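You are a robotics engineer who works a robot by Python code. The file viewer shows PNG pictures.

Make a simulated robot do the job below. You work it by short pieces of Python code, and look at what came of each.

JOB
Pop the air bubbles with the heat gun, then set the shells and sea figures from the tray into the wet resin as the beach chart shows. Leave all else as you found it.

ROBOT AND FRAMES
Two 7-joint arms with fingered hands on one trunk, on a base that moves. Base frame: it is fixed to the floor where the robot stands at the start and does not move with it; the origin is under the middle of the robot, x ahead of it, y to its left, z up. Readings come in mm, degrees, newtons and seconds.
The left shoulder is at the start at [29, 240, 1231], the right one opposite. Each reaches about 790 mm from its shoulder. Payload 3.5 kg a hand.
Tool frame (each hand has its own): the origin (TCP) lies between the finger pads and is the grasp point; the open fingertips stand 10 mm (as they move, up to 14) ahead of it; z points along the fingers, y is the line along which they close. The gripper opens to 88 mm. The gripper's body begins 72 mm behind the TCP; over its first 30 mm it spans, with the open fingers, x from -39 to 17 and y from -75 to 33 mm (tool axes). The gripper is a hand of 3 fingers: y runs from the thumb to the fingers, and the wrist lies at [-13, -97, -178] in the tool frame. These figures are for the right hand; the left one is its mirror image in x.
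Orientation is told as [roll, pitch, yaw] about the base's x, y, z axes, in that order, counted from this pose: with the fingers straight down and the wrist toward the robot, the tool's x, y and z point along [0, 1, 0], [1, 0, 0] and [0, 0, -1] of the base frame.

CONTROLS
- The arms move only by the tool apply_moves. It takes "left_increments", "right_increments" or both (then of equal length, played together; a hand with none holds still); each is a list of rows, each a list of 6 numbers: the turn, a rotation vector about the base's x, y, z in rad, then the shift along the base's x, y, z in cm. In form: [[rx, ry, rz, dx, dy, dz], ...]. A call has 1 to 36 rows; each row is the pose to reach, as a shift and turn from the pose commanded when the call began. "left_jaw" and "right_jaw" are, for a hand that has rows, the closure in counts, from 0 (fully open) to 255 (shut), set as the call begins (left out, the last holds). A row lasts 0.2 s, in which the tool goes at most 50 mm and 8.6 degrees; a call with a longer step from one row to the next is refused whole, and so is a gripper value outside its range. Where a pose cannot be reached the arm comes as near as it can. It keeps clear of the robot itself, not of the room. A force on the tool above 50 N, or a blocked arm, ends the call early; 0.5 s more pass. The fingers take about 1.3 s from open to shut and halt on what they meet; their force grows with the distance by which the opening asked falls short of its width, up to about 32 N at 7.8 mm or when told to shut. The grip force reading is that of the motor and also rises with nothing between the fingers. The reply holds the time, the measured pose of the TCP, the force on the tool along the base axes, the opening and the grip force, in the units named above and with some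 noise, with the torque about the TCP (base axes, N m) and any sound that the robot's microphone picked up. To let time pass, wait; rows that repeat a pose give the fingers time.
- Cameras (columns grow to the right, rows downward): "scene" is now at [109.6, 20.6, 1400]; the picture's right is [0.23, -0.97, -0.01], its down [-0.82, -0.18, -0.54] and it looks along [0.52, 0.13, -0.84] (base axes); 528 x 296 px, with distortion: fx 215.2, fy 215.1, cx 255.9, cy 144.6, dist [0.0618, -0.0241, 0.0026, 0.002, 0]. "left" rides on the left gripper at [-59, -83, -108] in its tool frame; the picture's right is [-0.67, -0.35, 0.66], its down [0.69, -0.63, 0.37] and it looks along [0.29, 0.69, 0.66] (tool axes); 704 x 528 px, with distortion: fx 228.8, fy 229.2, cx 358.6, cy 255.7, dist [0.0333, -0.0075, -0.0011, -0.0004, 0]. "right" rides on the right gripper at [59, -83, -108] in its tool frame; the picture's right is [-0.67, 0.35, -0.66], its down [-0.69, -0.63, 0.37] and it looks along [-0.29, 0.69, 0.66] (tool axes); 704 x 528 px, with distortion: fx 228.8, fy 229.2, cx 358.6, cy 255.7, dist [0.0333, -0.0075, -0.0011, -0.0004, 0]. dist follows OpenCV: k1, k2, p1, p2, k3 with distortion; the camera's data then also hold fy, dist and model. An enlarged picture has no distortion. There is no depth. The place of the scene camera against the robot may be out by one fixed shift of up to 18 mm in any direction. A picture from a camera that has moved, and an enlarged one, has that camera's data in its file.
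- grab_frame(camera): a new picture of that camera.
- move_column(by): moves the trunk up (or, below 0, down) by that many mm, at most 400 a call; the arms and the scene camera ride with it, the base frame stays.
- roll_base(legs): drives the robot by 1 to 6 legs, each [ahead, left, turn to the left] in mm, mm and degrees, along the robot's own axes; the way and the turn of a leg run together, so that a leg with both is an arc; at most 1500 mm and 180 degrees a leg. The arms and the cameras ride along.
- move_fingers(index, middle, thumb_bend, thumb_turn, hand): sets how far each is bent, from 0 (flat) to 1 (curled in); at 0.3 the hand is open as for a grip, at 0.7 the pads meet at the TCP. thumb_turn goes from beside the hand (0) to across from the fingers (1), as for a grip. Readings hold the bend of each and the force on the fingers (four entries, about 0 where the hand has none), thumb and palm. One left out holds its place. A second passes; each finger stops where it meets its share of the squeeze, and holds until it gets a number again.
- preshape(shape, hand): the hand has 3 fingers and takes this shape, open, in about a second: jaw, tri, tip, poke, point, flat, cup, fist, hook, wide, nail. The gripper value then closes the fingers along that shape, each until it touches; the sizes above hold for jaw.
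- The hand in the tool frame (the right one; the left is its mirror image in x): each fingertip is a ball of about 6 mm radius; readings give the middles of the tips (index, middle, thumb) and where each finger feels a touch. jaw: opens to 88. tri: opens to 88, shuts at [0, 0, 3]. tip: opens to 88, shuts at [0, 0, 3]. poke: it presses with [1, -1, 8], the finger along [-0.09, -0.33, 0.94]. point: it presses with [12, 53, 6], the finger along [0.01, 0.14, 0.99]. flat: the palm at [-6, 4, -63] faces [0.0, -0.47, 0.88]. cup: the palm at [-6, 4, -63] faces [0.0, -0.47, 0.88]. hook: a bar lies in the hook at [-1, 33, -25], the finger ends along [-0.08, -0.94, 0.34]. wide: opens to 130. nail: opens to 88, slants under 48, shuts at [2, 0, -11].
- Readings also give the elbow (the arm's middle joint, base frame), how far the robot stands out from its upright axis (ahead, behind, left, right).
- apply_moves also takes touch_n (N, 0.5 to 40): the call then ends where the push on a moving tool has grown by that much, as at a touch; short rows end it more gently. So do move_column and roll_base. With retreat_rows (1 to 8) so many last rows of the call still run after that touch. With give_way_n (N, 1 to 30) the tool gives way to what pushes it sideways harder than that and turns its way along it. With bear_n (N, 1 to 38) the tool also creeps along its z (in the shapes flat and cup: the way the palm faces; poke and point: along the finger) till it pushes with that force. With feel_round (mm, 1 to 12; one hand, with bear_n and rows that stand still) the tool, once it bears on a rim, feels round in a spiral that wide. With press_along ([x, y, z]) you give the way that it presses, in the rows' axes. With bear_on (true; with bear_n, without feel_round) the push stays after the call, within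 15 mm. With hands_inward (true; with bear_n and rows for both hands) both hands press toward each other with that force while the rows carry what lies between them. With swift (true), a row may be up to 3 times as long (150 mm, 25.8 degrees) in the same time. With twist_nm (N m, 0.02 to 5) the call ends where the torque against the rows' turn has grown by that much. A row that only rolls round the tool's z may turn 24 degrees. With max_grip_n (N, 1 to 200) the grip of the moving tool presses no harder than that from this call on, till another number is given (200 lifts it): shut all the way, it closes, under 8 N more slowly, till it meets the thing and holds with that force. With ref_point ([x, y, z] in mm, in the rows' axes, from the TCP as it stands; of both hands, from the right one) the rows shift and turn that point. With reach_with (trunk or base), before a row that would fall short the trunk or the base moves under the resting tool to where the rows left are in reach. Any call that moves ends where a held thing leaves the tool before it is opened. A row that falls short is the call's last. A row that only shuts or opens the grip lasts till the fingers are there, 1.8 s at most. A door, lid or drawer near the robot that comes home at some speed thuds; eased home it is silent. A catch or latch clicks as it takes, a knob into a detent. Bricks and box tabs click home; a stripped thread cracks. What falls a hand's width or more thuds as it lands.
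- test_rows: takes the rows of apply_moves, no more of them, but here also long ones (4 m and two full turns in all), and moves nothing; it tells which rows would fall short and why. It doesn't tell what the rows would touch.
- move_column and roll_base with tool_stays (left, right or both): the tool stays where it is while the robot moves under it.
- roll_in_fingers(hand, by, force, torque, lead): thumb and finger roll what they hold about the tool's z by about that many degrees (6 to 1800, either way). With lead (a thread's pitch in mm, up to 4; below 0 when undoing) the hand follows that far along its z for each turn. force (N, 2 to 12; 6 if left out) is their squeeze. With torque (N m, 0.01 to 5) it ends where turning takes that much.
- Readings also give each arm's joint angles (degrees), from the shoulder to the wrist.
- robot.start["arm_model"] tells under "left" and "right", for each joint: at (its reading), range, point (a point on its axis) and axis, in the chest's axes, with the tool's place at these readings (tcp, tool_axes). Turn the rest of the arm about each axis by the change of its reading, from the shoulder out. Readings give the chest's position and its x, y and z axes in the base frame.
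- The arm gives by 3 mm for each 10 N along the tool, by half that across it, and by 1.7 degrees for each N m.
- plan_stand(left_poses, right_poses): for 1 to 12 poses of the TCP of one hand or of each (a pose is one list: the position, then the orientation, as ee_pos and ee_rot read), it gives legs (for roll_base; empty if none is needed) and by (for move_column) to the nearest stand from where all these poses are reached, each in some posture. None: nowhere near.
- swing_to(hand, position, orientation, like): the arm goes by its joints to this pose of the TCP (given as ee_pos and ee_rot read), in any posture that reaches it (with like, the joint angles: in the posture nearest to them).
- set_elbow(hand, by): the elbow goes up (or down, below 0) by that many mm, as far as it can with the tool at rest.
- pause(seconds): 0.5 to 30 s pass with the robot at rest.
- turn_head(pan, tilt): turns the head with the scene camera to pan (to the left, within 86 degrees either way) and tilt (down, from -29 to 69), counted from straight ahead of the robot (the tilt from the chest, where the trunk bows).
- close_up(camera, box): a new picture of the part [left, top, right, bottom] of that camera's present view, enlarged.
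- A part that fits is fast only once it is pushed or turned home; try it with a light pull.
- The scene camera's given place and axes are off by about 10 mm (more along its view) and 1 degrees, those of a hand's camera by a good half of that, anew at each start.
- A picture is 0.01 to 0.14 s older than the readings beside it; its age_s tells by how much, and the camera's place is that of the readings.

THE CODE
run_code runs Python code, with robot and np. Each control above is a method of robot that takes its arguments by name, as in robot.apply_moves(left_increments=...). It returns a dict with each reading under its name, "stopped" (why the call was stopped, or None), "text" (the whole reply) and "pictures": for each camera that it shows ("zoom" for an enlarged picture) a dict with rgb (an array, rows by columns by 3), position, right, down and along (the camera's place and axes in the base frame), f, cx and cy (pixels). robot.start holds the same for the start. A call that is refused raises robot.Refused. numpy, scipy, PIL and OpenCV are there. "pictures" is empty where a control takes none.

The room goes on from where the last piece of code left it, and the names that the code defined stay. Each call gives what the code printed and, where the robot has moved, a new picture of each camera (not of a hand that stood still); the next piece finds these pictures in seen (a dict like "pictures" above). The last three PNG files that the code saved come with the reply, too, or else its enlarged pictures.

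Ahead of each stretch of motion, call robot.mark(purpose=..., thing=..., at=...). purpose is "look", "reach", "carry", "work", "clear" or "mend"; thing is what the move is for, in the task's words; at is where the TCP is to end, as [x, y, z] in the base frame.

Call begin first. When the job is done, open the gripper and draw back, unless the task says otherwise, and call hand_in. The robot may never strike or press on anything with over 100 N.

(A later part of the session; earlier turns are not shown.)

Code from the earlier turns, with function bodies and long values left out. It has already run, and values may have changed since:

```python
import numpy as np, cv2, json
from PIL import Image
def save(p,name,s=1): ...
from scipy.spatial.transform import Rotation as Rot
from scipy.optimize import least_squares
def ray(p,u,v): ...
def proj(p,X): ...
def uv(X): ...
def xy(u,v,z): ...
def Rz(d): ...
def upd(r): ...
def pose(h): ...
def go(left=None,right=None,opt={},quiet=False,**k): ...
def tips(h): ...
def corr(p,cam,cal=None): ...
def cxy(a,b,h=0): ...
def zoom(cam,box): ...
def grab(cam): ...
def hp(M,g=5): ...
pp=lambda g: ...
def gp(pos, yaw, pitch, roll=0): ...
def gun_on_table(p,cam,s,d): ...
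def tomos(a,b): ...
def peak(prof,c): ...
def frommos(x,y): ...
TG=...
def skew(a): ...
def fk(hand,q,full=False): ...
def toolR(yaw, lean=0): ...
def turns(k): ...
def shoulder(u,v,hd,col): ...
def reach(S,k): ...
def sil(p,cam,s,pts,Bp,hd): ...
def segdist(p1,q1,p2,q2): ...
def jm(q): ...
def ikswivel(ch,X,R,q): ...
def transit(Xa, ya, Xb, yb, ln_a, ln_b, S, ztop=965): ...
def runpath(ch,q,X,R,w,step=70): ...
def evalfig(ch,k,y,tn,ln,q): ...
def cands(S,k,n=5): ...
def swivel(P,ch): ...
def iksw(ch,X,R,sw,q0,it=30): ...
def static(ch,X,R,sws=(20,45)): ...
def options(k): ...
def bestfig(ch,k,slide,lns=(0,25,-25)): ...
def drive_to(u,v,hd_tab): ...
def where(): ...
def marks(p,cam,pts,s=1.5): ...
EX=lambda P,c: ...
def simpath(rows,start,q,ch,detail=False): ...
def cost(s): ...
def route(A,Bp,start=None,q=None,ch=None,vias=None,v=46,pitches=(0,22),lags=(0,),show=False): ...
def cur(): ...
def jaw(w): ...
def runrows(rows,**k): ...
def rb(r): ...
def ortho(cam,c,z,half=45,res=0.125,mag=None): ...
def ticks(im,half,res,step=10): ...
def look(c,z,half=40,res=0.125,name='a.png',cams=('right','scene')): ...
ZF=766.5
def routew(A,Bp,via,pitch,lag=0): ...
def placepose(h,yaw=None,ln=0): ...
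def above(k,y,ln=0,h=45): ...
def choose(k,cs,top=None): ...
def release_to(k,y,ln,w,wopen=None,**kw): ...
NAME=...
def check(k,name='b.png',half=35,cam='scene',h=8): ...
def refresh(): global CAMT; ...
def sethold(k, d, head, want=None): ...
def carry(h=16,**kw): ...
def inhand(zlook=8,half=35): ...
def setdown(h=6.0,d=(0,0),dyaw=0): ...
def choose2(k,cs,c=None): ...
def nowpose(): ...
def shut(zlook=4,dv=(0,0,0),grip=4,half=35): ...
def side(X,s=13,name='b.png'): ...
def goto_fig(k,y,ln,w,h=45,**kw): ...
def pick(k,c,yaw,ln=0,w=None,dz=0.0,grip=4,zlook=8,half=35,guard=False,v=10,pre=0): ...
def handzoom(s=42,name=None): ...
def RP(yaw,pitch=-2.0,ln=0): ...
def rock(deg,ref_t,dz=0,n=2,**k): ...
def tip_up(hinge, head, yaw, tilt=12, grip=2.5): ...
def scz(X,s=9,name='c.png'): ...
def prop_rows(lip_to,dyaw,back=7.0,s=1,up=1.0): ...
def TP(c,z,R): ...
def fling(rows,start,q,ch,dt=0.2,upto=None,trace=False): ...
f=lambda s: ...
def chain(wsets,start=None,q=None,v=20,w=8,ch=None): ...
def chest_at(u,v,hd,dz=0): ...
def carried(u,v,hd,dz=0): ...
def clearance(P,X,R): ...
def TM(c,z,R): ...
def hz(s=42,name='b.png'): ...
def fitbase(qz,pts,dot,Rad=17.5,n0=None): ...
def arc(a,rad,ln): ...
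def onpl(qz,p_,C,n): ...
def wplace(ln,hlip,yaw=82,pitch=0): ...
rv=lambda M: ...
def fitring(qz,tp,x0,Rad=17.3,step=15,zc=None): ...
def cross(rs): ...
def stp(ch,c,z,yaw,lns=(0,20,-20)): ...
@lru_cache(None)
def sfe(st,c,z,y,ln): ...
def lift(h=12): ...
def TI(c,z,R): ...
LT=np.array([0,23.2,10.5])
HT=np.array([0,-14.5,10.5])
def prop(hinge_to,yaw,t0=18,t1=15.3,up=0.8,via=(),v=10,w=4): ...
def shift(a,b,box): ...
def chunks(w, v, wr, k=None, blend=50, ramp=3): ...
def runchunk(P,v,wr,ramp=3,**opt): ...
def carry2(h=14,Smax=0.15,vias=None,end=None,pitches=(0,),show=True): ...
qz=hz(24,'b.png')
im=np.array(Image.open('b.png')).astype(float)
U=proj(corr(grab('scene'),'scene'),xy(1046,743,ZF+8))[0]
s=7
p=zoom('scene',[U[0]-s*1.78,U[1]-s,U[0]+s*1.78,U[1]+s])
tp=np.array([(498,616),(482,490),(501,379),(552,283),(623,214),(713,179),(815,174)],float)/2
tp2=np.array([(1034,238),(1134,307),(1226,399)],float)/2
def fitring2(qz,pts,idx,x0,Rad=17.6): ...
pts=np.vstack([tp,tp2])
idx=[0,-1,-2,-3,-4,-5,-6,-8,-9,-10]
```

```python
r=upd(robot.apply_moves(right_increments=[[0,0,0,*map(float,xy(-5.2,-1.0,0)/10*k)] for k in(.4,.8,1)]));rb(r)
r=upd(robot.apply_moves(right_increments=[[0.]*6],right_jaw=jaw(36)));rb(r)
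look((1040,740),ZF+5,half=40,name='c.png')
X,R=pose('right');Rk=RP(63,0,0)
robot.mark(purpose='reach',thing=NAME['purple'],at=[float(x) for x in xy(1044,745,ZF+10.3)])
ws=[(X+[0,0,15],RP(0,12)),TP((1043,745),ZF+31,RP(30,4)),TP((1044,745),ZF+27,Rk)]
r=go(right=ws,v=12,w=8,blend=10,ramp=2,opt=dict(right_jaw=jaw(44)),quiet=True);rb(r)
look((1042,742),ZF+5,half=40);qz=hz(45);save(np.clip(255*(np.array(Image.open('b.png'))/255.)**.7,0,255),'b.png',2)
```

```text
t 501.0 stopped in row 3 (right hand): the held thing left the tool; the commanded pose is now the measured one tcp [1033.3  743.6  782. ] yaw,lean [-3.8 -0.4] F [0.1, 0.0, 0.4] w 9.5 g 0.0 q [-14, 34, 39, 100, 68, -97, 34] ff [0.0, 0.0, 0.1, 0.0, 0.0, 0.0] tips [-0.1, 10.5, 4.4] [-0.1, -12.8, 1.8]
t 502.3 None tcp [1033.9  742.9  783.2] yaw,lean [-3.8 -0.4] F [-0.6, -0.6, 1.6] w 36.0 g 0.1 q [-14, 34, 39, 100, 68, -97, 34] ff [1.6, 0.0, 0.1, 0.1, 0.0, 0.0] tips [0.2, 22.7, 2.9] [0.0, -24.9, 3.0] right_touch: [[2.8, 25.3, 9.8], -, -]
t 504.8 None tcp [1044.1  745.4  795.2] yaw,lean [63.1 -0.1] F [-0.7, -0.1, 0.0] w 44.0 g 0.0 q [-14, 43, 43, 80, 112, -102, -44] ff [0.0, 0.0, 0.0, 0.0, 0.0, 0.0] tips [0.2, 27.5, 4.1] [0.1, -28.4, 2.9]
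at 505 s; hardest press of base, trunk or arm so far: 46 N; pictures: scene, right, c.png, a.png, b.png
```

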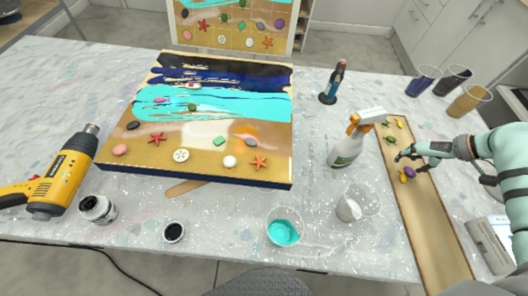

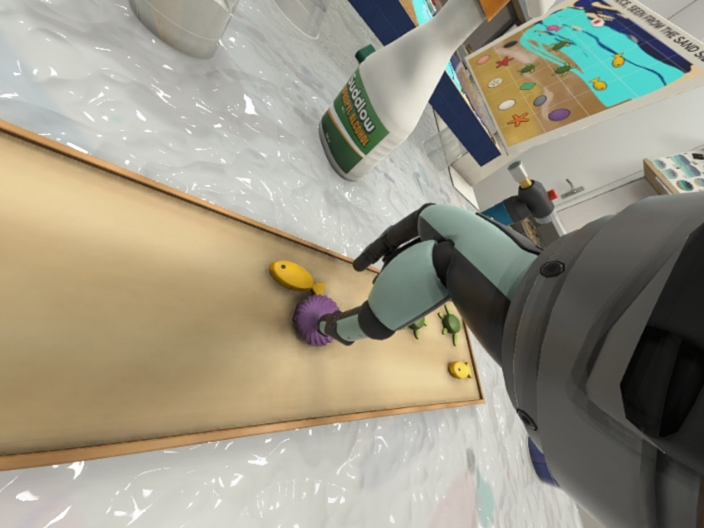

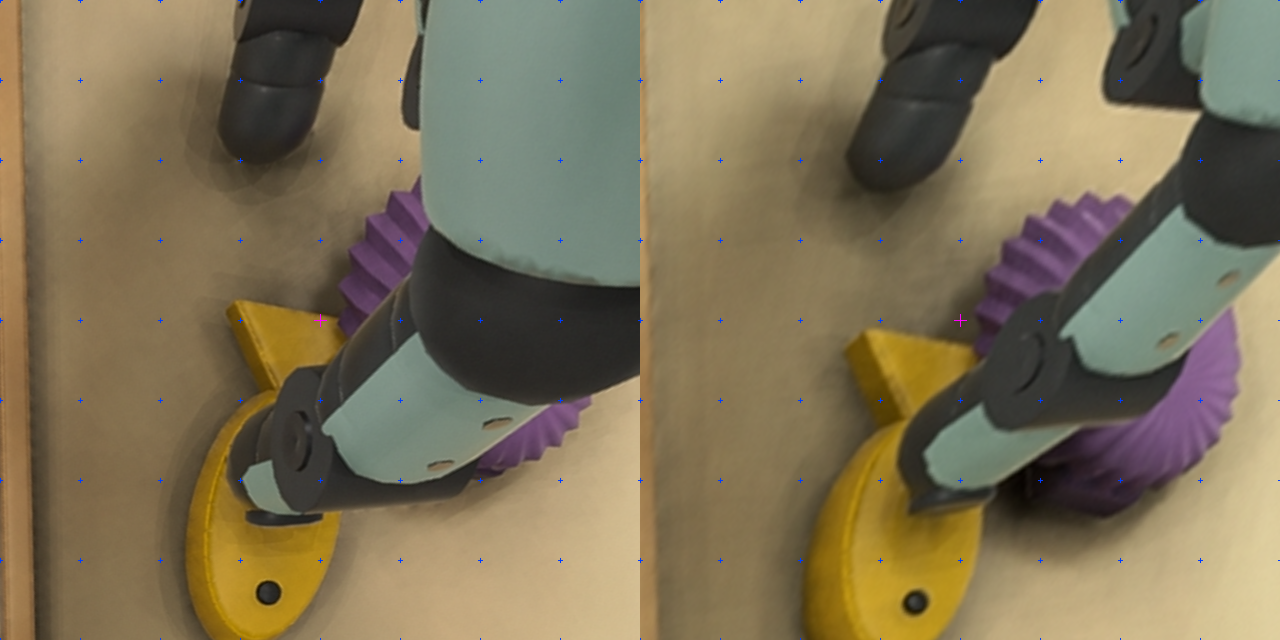

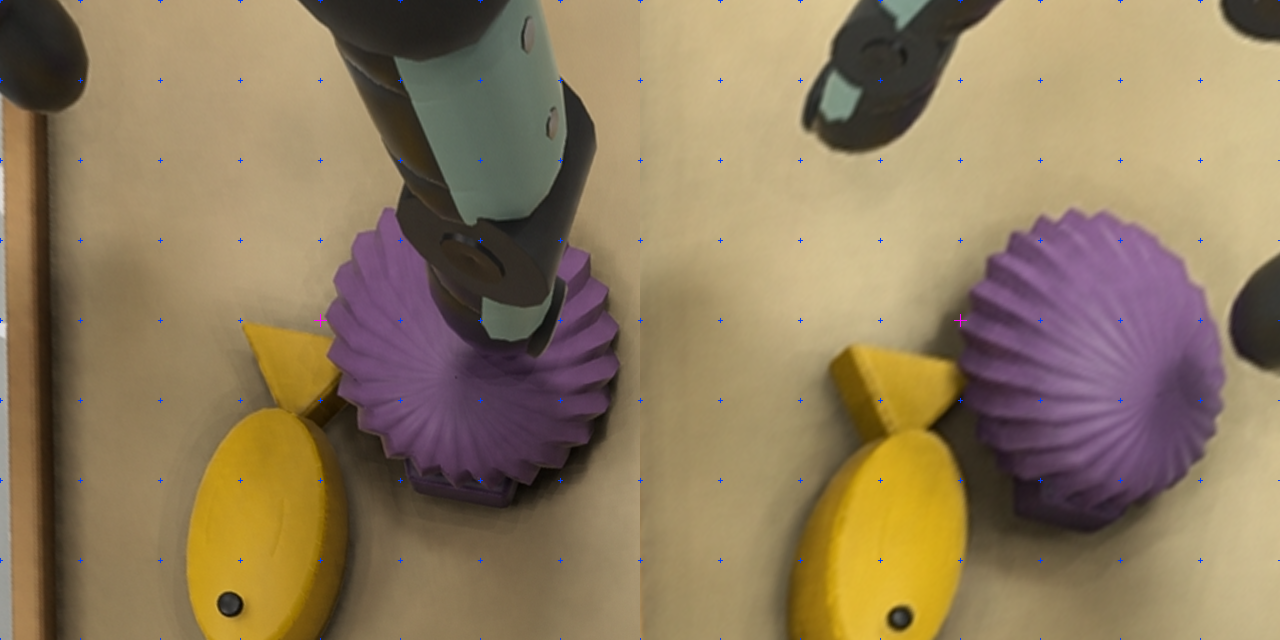

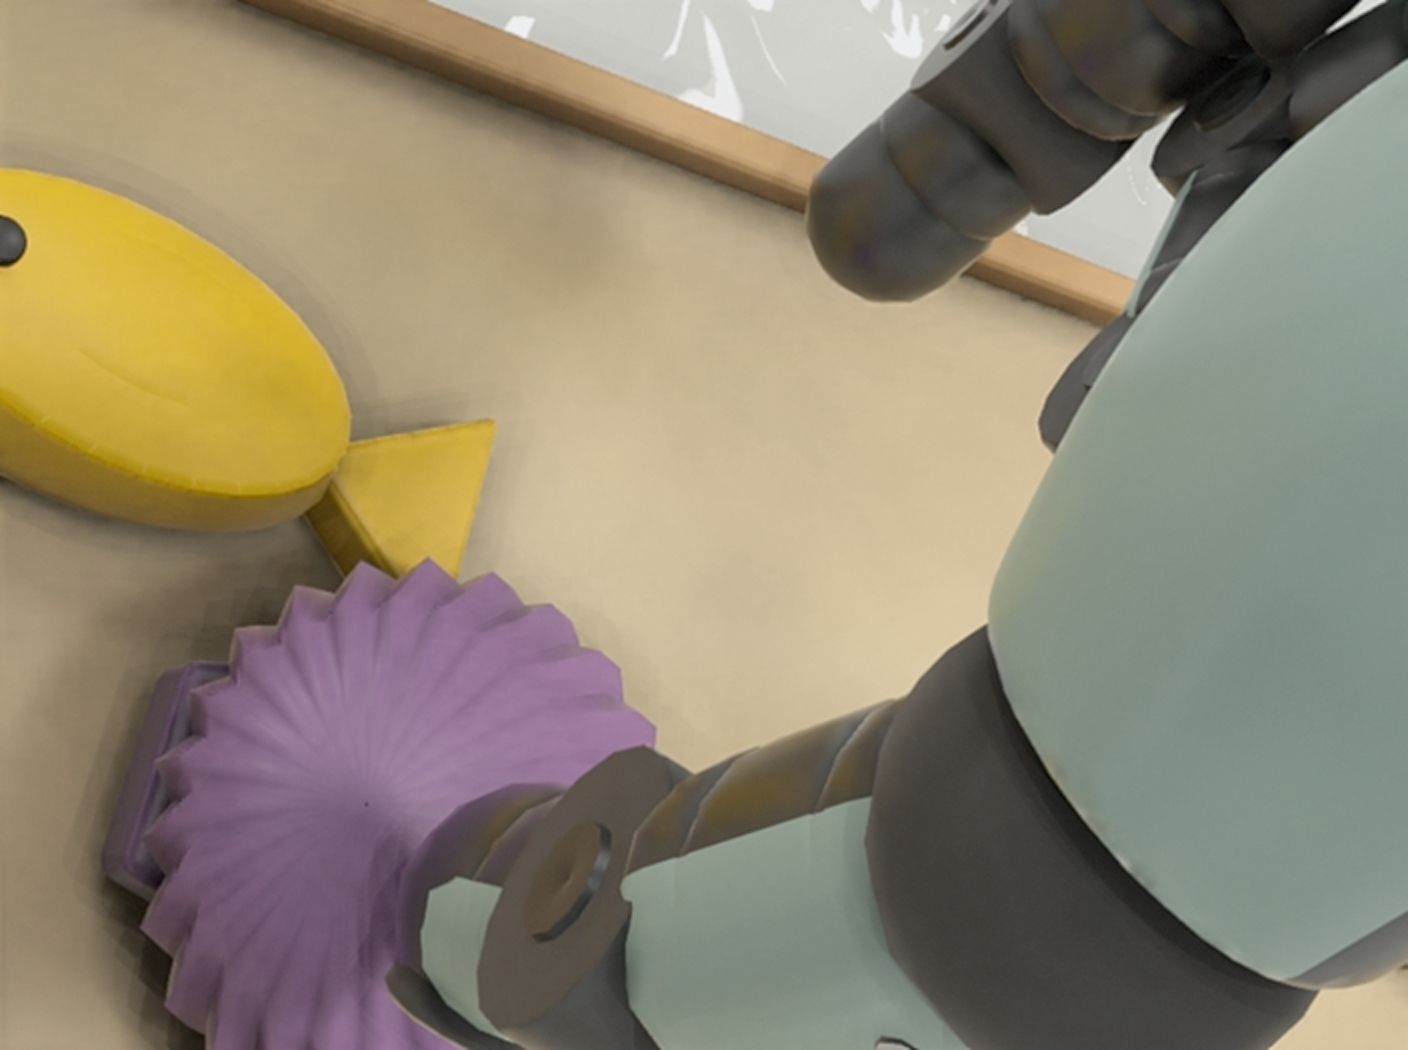

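```python
robot.mark(purpose='mend',thing=NAME['purple'],at=[float(x) for x in xy(1061,740,ZF+10.3)])
e=np.array([np.cos(np.radians(81)),np.sin(np.radians(81))]);hg=np.array([1058.2,723.3]);Rk=RP(-9,0)
r=go(right=[TP((1056,741),ZF+29,RP(15,0)),TP(hg+16.2*e,ZF+22,Rk),TP(hg+16.2*e,ZF+8.0,Rk)],v=7,w=8,blend=8,ramp=2,opt=dict(right_jaw=jaw(41)),quiet=True);rb(r)
print([uv(t).round(1) for t in tips('right')])
look(hg+16.2*e,ZF+5,half=40);qz=hz(45)
```

```text
t 507.6 None tcp [1059.8  741.   777.4] yaw,lean [-9.2  0.1] F [-0.2, 0.7, -0.2] w 39.6 g 0.0 q [-16, 21, 48, 105, 54, -78, 21] ff [0.1, 0.0, 0.1, 0.0, 0.0, 0.0] tips [-0.7, 26.1, 3.8] [-1.1, -27.3, 2.7]
[array([1064.7,  766.6,  773.7]), array([1066.9,  737.2,  816.3]), array([1056.6,  713.9,  774.6])]
at 508 s; hardest press of base, trunk or arm so far: 46 N; pictures: scene, right, a.png, b.png
```

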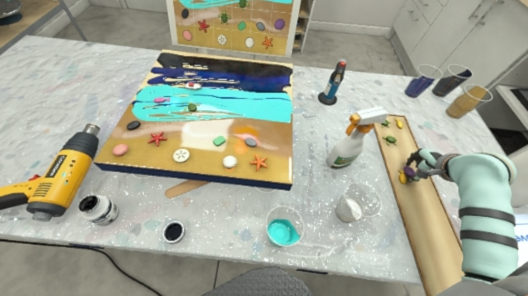

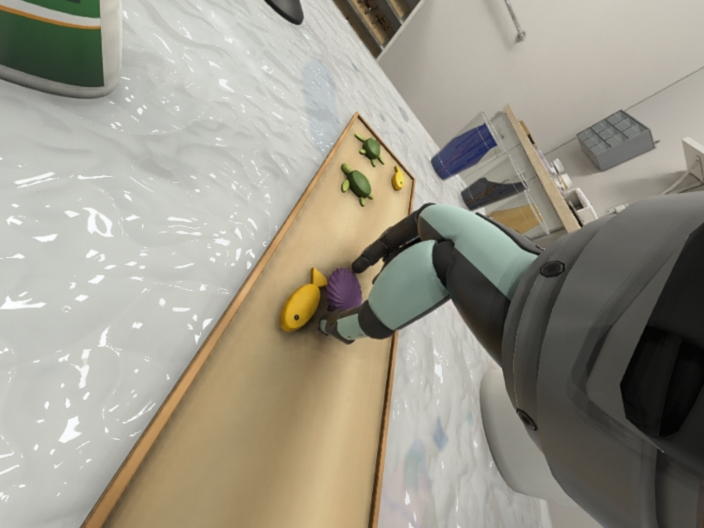

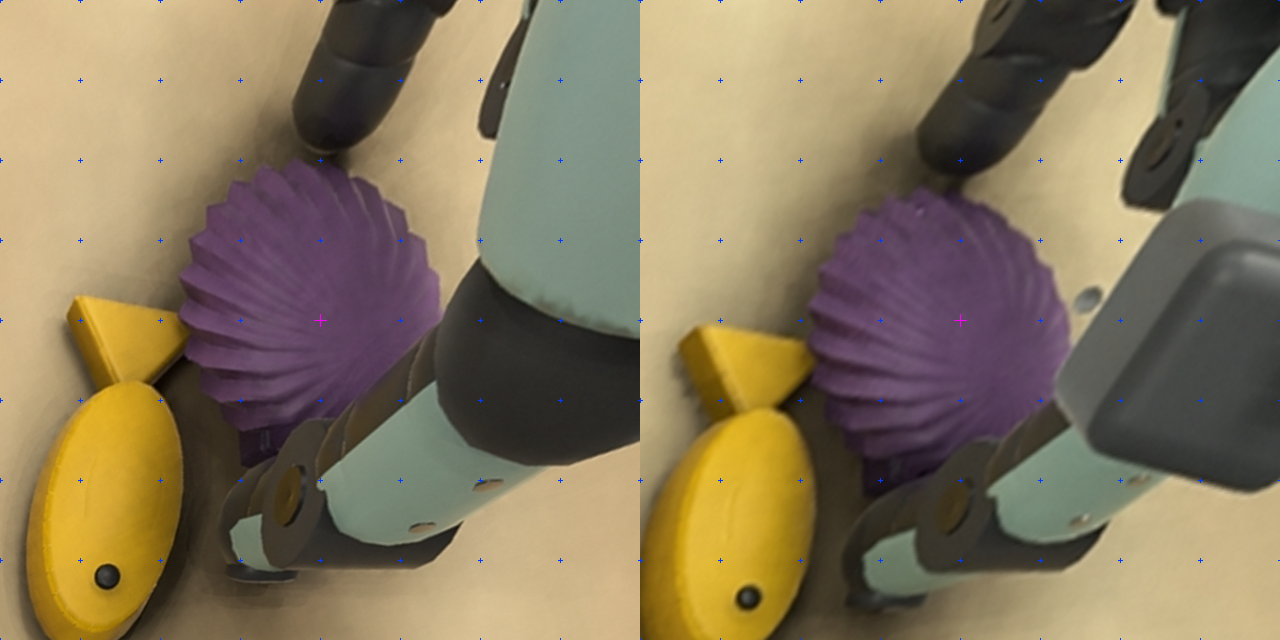

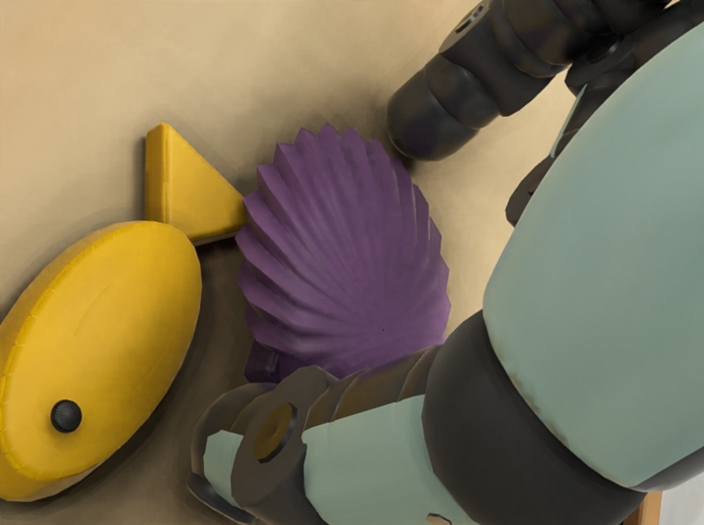

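```python
X,R=pose('right');row=[0,0,float(np.radians(3.5)),*map(float,xy(2.5,-0.2,-0.6)/10)]
r=upd(robot.apply_moves(right_increments=[row]*2,right_jaw=255,max_grip_n=2.5));rb(r)
if min(r['right_finger forces'][0],r['right_finger forces'][4])<1.0: r=upd(robot.pause(seconds=0.5));rb(r)
X,R=pose('right');ref=R@np.array([0,21,10.]);rows=[]
for k in(.2,.55,.85,1):
    w_=R[:,0]*np.radians(18*k);sh=(ref-Rot.from_rotvec(w_).as_matrix()@ref+[0,0,.5*k])/10;rows.append([*map(float,w_),*map(float,sh)])
r=upd(robot.apply_moves(right_increments=rows));rb(r);X,R=pose('right');print(uv(X+R@LT),uv(X+R@HT))
look((1055,738),ZF+5,half=40);qz=hz(30);save(np.clip(255*(np.array(Image.open('b.png'))/255.)**.7,0,255),'b.png',2)
```

```text
t 508.5 None tcp [1061.8  740.2  778.6] yaw,lean [-5.6  0.2] F [0.2, -0.2, 0.2] w 28.8 g 2.8 q [-17, 22, 47, 104, 58, -77, 17] ff [1.6, 0.0, 0.0, 0.0, 1.8, 0.1] tips [1.0, 19.8, 2.9] [0.3, -24.0, 3.6] right_touch: [[1.2, 16.2, 5.6], -, [0.4, -18.2, 2.3]]
t 510.6 None tcp [1063.3  742.7  783.2] yaw,lean [-5.8  0.4] F [1.4, 0.4, 1.8] w 29.8 g 2.3 q [-11, 34, 44, 95, 69, -102, 31] ff [3.4, 0.0, 0.1, 0.0, 2.1, 0.1] tips [0.5, 18.9, 3.0] [-0.9, -22.7, 2.7] right_touch: [[0.3, 16.8, 7.0], -, [-0.6, -16.5, 2.7]]
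[1065.3  761.5  766.1] [1061.7  725.8  777.7]
at 511 s; hardest press of base, trunk or arm so far: 46 N; pictures: scene, right, a.png, b.png
```

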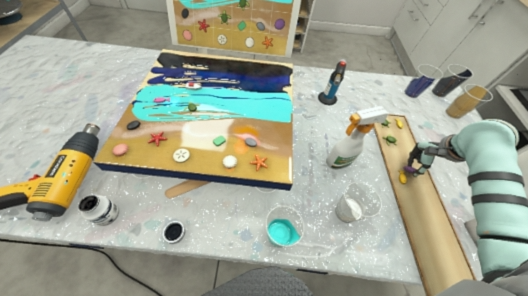

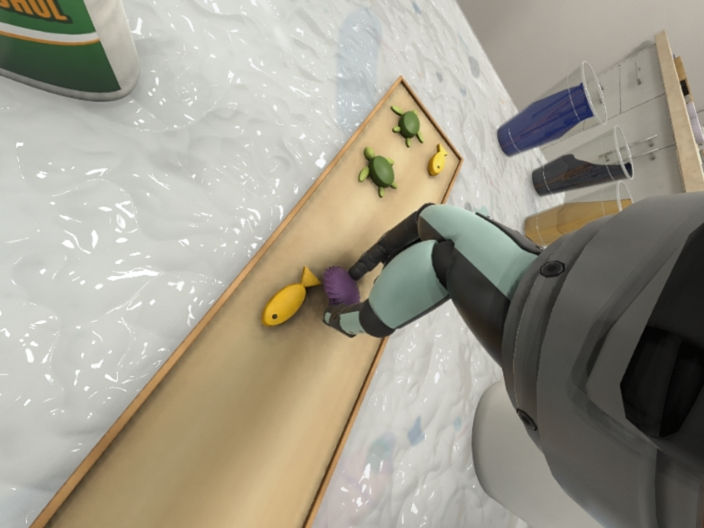

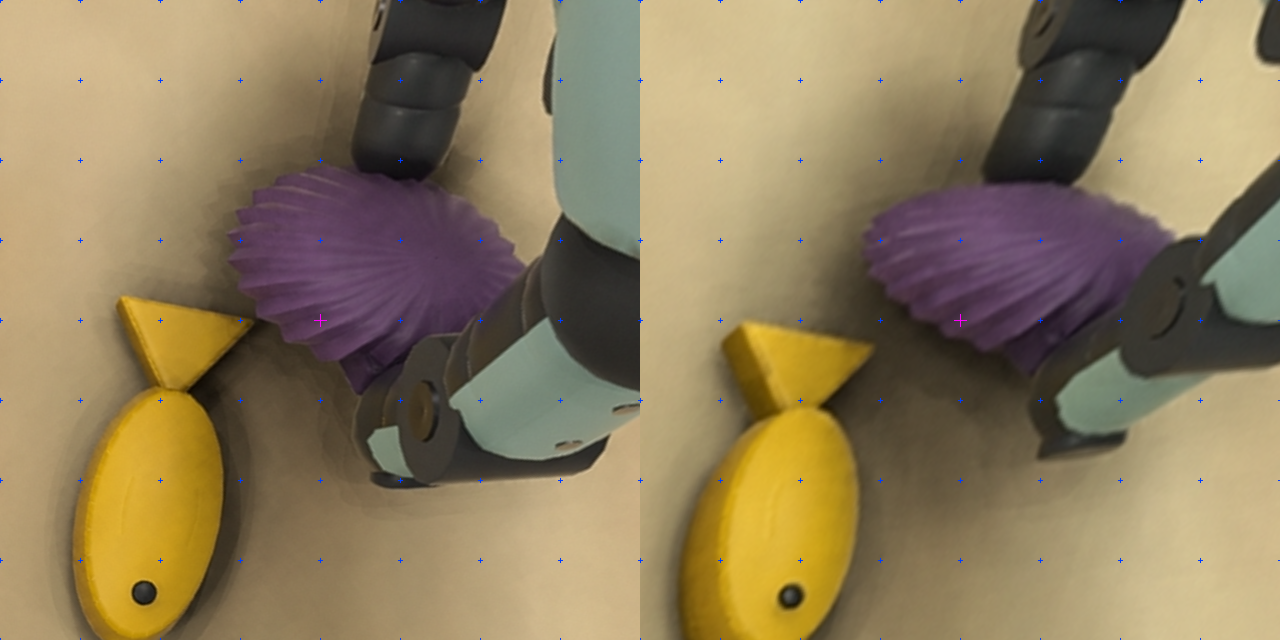

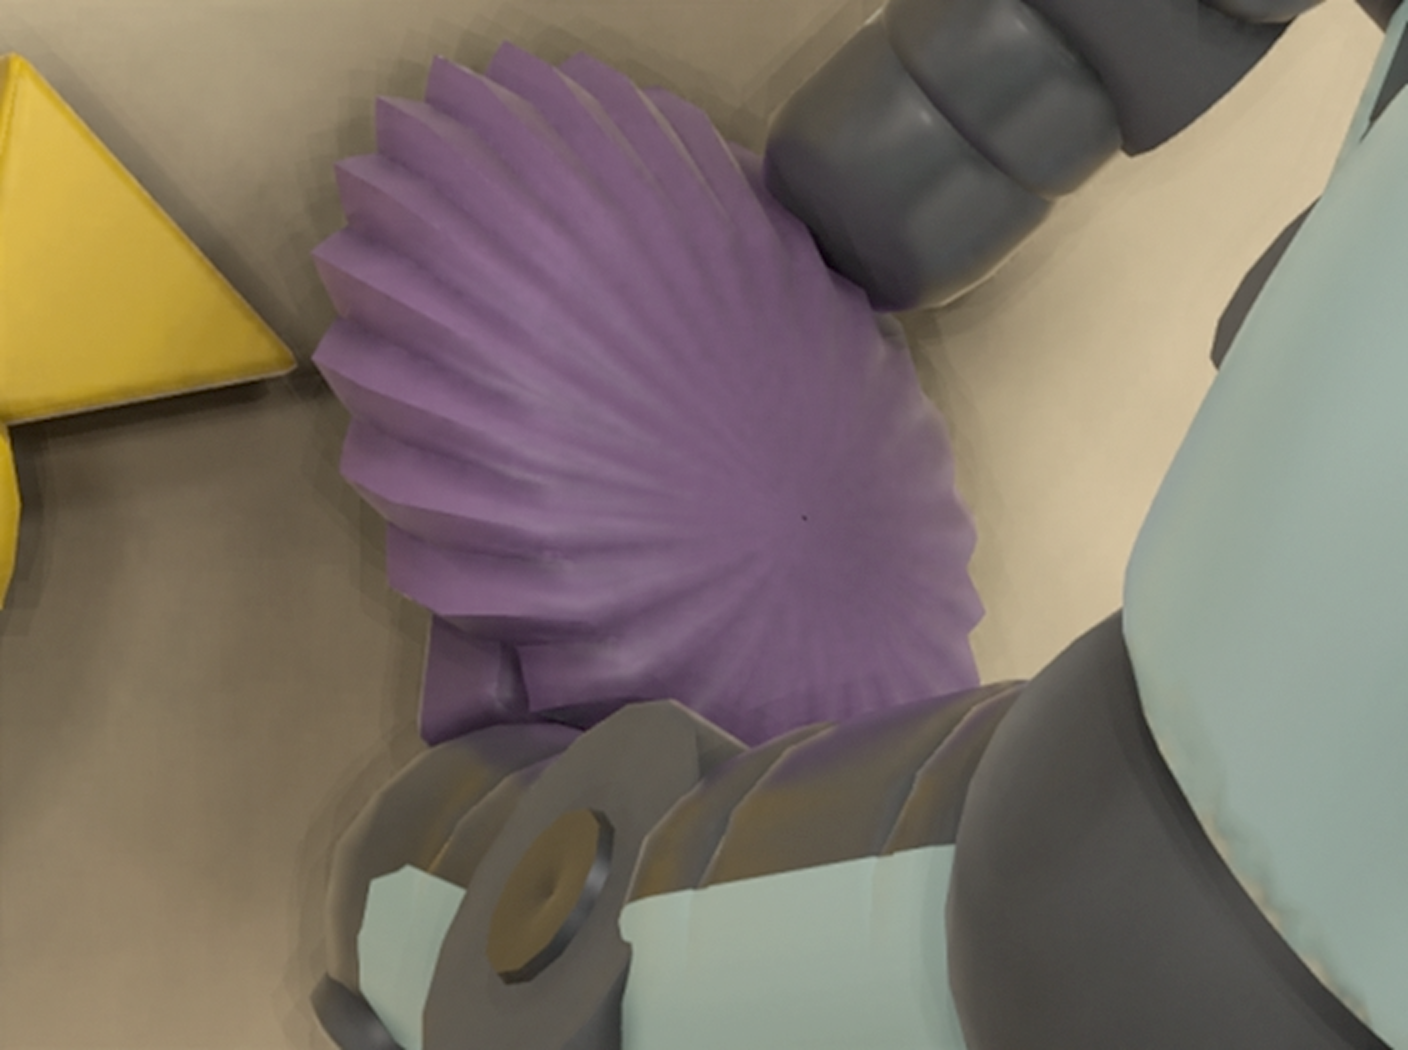

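```python
pts=np.array([(388,587),(340,470),(312,358),(313,253),(334,165),(377,98),(436,56),(505,43),(583,53)],float)/2
def shellfit(qz,pts,apex,c0,head=90,tl=20,a0=140):
    R0_=Rz(13.1-90+head)@Rot.from_euler('y',tl,degrees=True).as_matrix()@Rz(a0)
    C,Rm,e_=fitring2(qz,pts,[-i for i in range(len(pts))] if a0>0 else list(range(len(pts))),np.r_[xy(*c0),Rot.from_matrix(R0_).as_rotvec()]);n=Rm[:,2]
    dn=np.array([0,0,-1.]);dn-=n*(dn@n);dn/=np.linalg.norm(dn)
    o,r_=ray(qz,*apex);A=o+r_*((C+n*12-o)@n)/(r_@n);eh=C+n*12-A;L=np.linalg.norm(eh);eh/=L
    print('centre',uv(C),np.round(uv(n),3).tolist(),'tilt',np.degrees(np.arccos(n[2])).round(1),'low',uv(C+17.6*dn),'err',e_,'apex off',round(L,1),'heading',np.degrees(np.arctan2(*uv(eh)[1::-1])).round(1),'hinge',uv(C-21.3*eh))
    return C,n,eh
C,n,eh=shellfit(qz,pts,(804/2,518/2),(1063,745,ZF+8))
X,R=pose('right');print([uv(t) for t in tips('right')],R.T@(C-21.3*eh-X),R.T@(C+17.6*eh-X),uv(qz['position']))
```

```text
centre [1059.6  743.2  775.4] [0.066, 0.463, 0.884] tilt 27.9 low [1061.8  758.6  767.2] err 1.17 apex off 10.7 heading 91.2 hinge [1060.   724.3  785.3]
[array([1064.6,  759.8,  774.5]), array([1070.6,  752.1,  825. ]), array([1062. ,  720.3,  787.6])] [  1.4 -18.4   3.8] [ 5.7 19.7 10.4] [999.2 695.2 923.2]
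at 511 s; hardest press of base, trunk or arm so far: 46 N; pictures: none, as the robot has not moved
```

```python
LT2=np.array([2,22,10.5]);HT2=np.array([-0.1,-16.5,3.8]);X,R=pose('right');L0=X+R@LT2
R1=RP(-42.3,18);R2=RP(-42.3,14.5)
d=(R2@(LT2-HT2))*[1,1,0];L1=xy(1037.6,728.4,L0[2]+0.2)+d;print(uv(L0),uv(L1))
ws=[(L0-RP(y,18)@LT2,RP(y,18)) for y in(-15,-25,-35)]+[((L0+L1)/2-R1@LT2,R1),(L1-R2@LT2,R2)]
chain([('swing',ws)],v=5,w=5)
r=go(right=ws,v=5,w=5,blend=2,ramp=2,quiet=True);rb(r);X,R=pose('right');print(uv(X+R@LT2),uv(X+R@HT2),[uv(t) for t in tips('right')])
look((1046,738),ZF+8,half=40);qz=hz(36);save(np.clip(255*(np.array(Image.open('b.png'))/255.)**.7,0,255),'b.png',2)
```

```text
[1063.2  760.5  766.4] [1060.   756.1  766.6]
   swing {'err': 0.3, 'cl': (40, 'cam', 'spray'), 'jm': (42, 4), 'dq': 5, 'sw': 32, 'j6': 102, 'n': 10} [  -8.   26.   44.  102.   52. -109.   71.]
t 512.9 None tcp [1047.1  741.7  782.6] yaw,lean [-42.2  -0.3] F [1.5, -0.8, 2.1] w 29.8 g 2.3 q [-7, 26, 44, 103, 52, -110, 71] ff [3.2, 0.0, 0.1, 0.0, 1.8, 0.0] tips [0.5, 18.9, 3.0] [-0.9, -22.7, 2.7] right_touch: [[1.0, 17.1, 6.5], -, [0.4, -15.9, 2.7]]
[1058.1  756.9  766.9] [1035.7  729.1  783.1] [array([1058.5,  755. ,  775. ]), array([1057.2,  742.7,  824.8]), array([1032.5,  724.3,  785.7])]
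at 513 s; hardest press of base, trunk or arm so far: 46 N; pictures: scene, right, a.png, b.png
```

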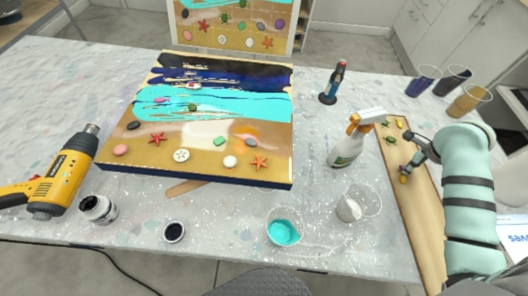

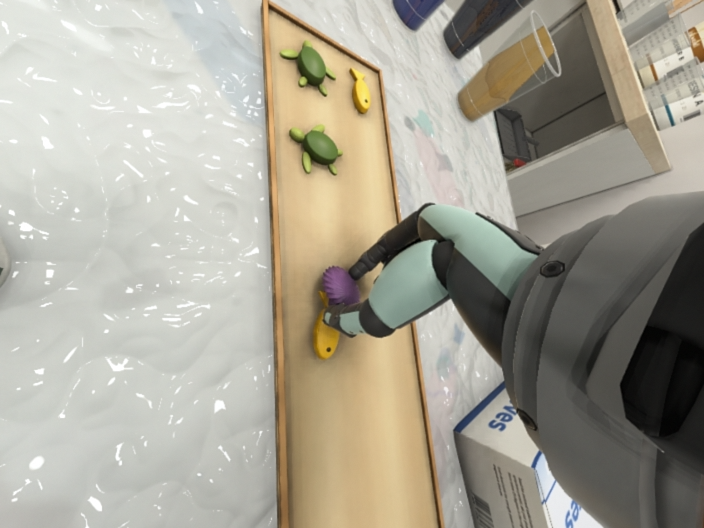

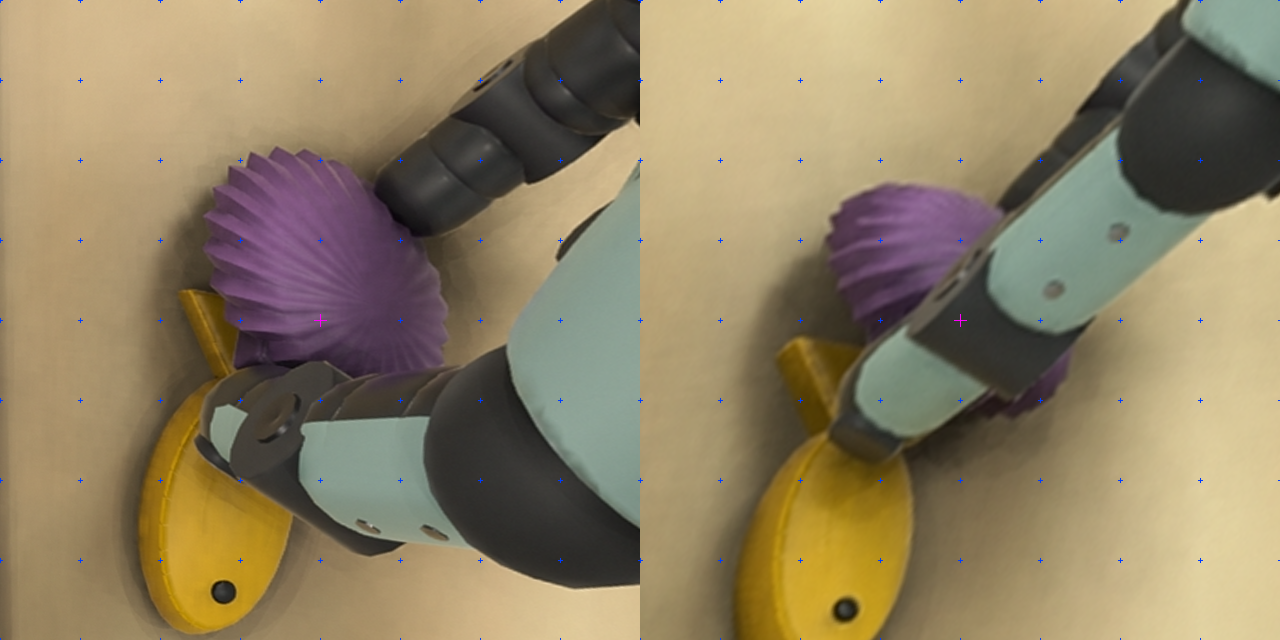

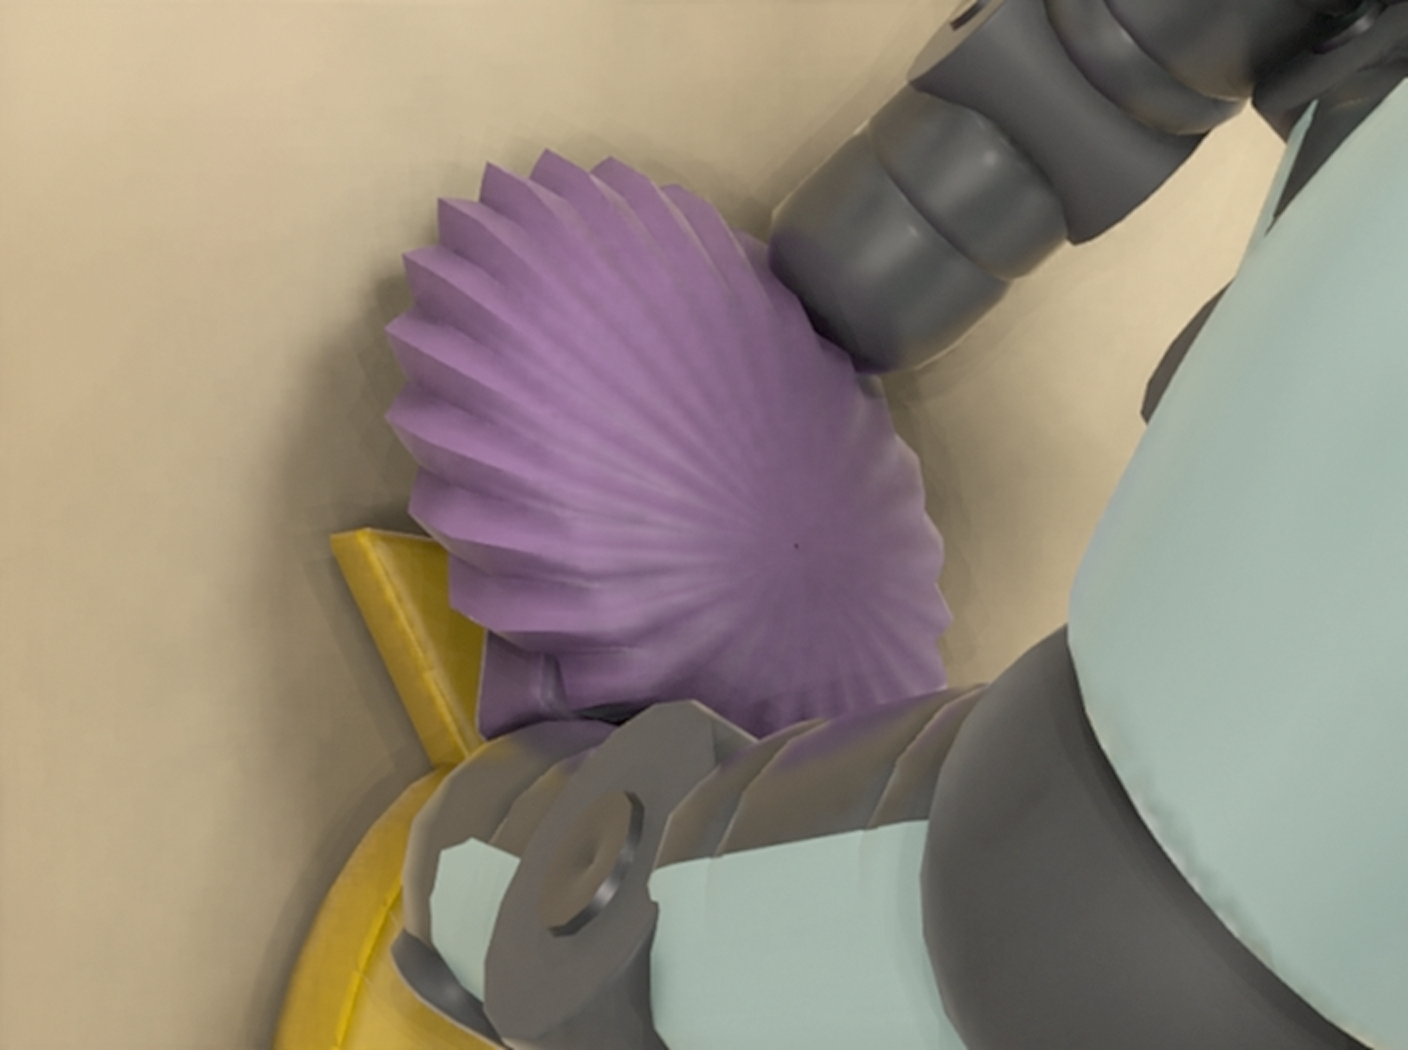

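```python
r=upd(robot.apply_moves(right_increments=[[0.]*6],right_jaw=jaw(40)));rb(r)
look((1046,738),ZF+8,half=40);qz=hz(36);save(np.clip(255*(np.array(Image.open('b.png'))/255.)**.7,0,255),'b.png',2)
```

```text
t 514.2 None tcp [1047.9  742.5  783. ] yaw,lean [-42.2  -0.3] F [-0.7, -0.5, 1.0] w 39.3 g 0.1 q [-7, 26, 44, 103, 52, -110, 71] ff [0.6, 0.0, 0.0, 0.1, 0.1, 0.1] tips [0.2, 25.2, 3.1] [0.2, -25.8, 2.4] right_touch: [[1.4, 27.2, 10.4], -, -]
at 514 s; hardest press of base, trunk or arm so far: 46 N; pictures: scene, right, a.png, b.png
```

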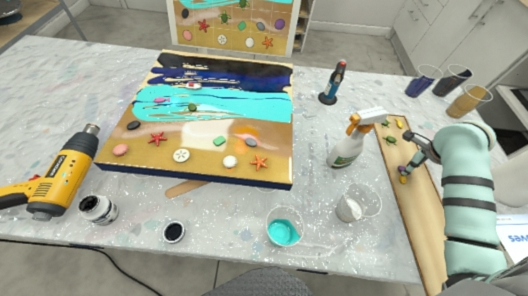

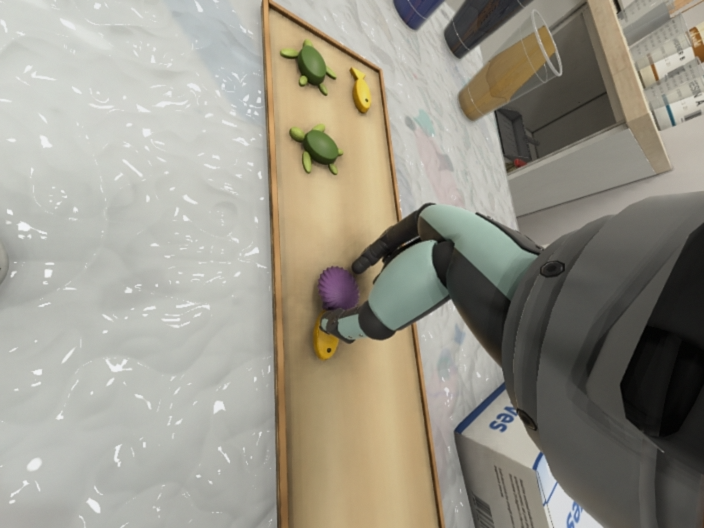

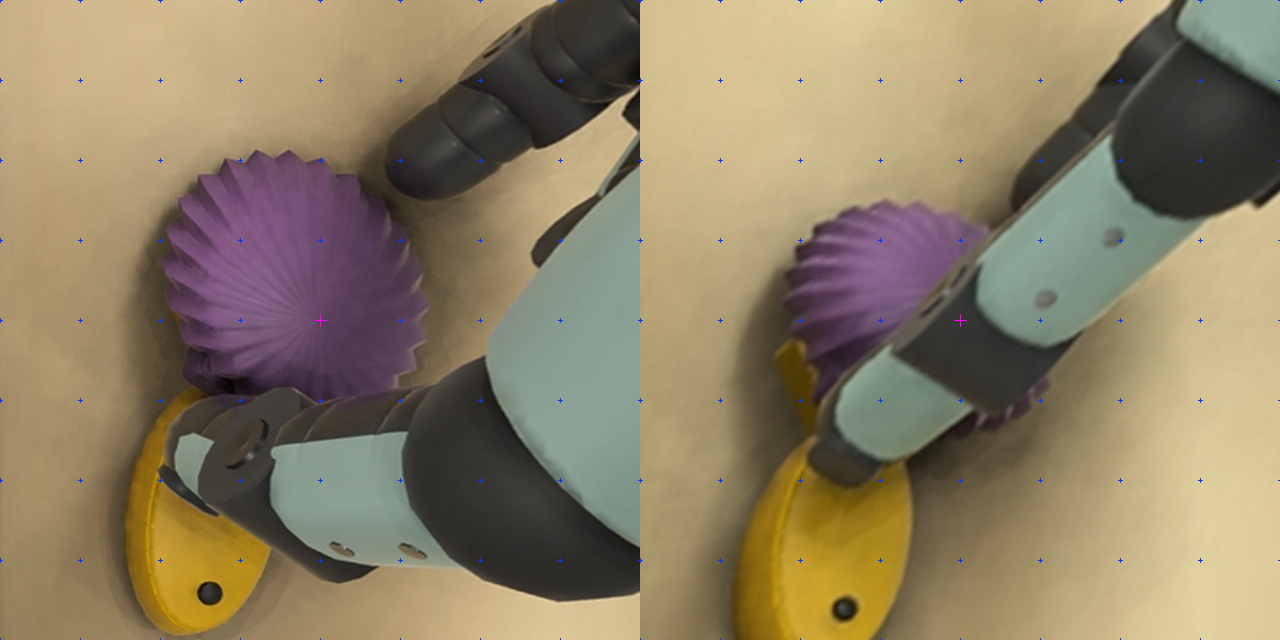

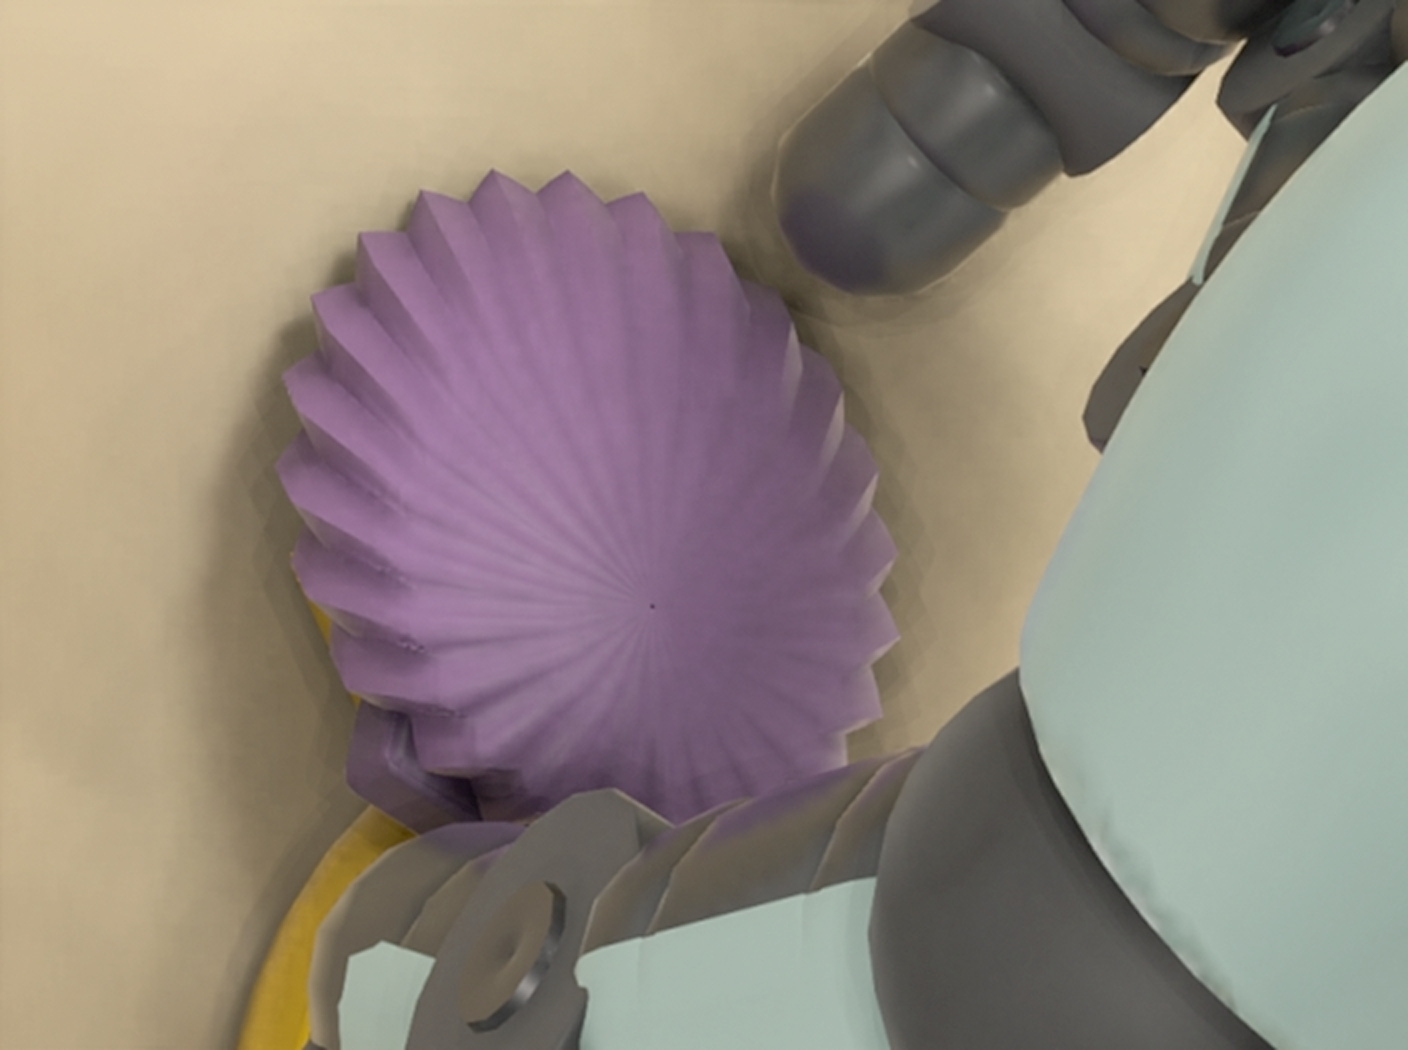

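```python
pts=np.array([(292,556),(275,467),(281,376),(311,297),(360,234),(422,190),(494,170),(569,171),(644,193),(716,233)],float)/2
C,n,eh=shellfit(qz,pts,(652/2,606/2),(1043,744,ZF+5),head=55,tl=13,a0=130)
mw=C+2.2*n-1.8*eh;print('mid-wall',uv(mw),uv(qz['position']))
lat=np.cross(n,eh);print('flanks',uv(mw+17.6*lat),uv(mw-17.6*lat))
for ln in(0,10,15,20): print(ln,sfe((648,235,29.7),tuple(uv(cxy(*TG['purple'][:2]))[:2].round()),882,25,ln))
```

```text
centre [1045.8  743.8  769.1] [0.054, 0.225, 0.973] tilt 13.4 low [1049.8  760.4  765. ] err 1.25 apex off 11.0 heading 56.0 hinge [1034.1  726.6  773.7]
mid-wall [1044.9  742.8  771.6] [963.6 734.  917.9]
flanks [1030.2  752.4  770.2] [1059.6  733.3  773. ]
0 35.65955523303894
10 33.41137165920507
15 28.175878954445352
20 22.85295683991736
at 514 s; hardest press of base, trunk or arm so far: 46 N; pictures: none, as the robot has not moved
```

```python
X,R=pose('right');Rk=RP(56,1.0,0);c=(1046.2,743.0)
robot.mark(purpose='reach',thing=NAME['purple'],at=[float(x) for x in xy(*c,ZF+10.3)])
ws=[(X+[0,0,15],RP(-38,12)),TP(c,ZF+31,RP(8,4)),TP(c,ZF+26,Rk),TP(c,ZF+8.2,Rk)]
r=go(right=ws,v=7,w=8,blend=8,ramp=2,opt=dict(right_jaw=jaw(45)),quiet=True);rb(r);print([uv(t).round(1) for t in tips('right')])
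look(c,ZF+7,half=40);qz=hz(42);save(np.clip(255*(np.array(Image.open('b.png'))/255.)**.7,0,255),'b.png',2)
```

```text
t 518.2 None tcp [1047.   742.8  776.2] yaw,lean [55.7  0.2] F [-0.1, -0.7, -0.2] w 44.5 g 0.0 q [-16, 41, 41, 81, 107, -92, -42] ff [0.4, 0.0, 0.1, 0.1, 0.0, 0.1] tips [0.1, 27.6, 2.4] [-0.2, -29.3, 2.7] right_touch: [[1.3, 31.0, 10.4], -, -]
[array([1024.2,  758.3,  773.3]), array([1053. ,  746.6,  815.9]), array([1071.4,  726.5,  774. ])]
at 518 s; hardest press of base, trunk or arm so far: 46 N; pictures: scene, right, a.png, b.png
```

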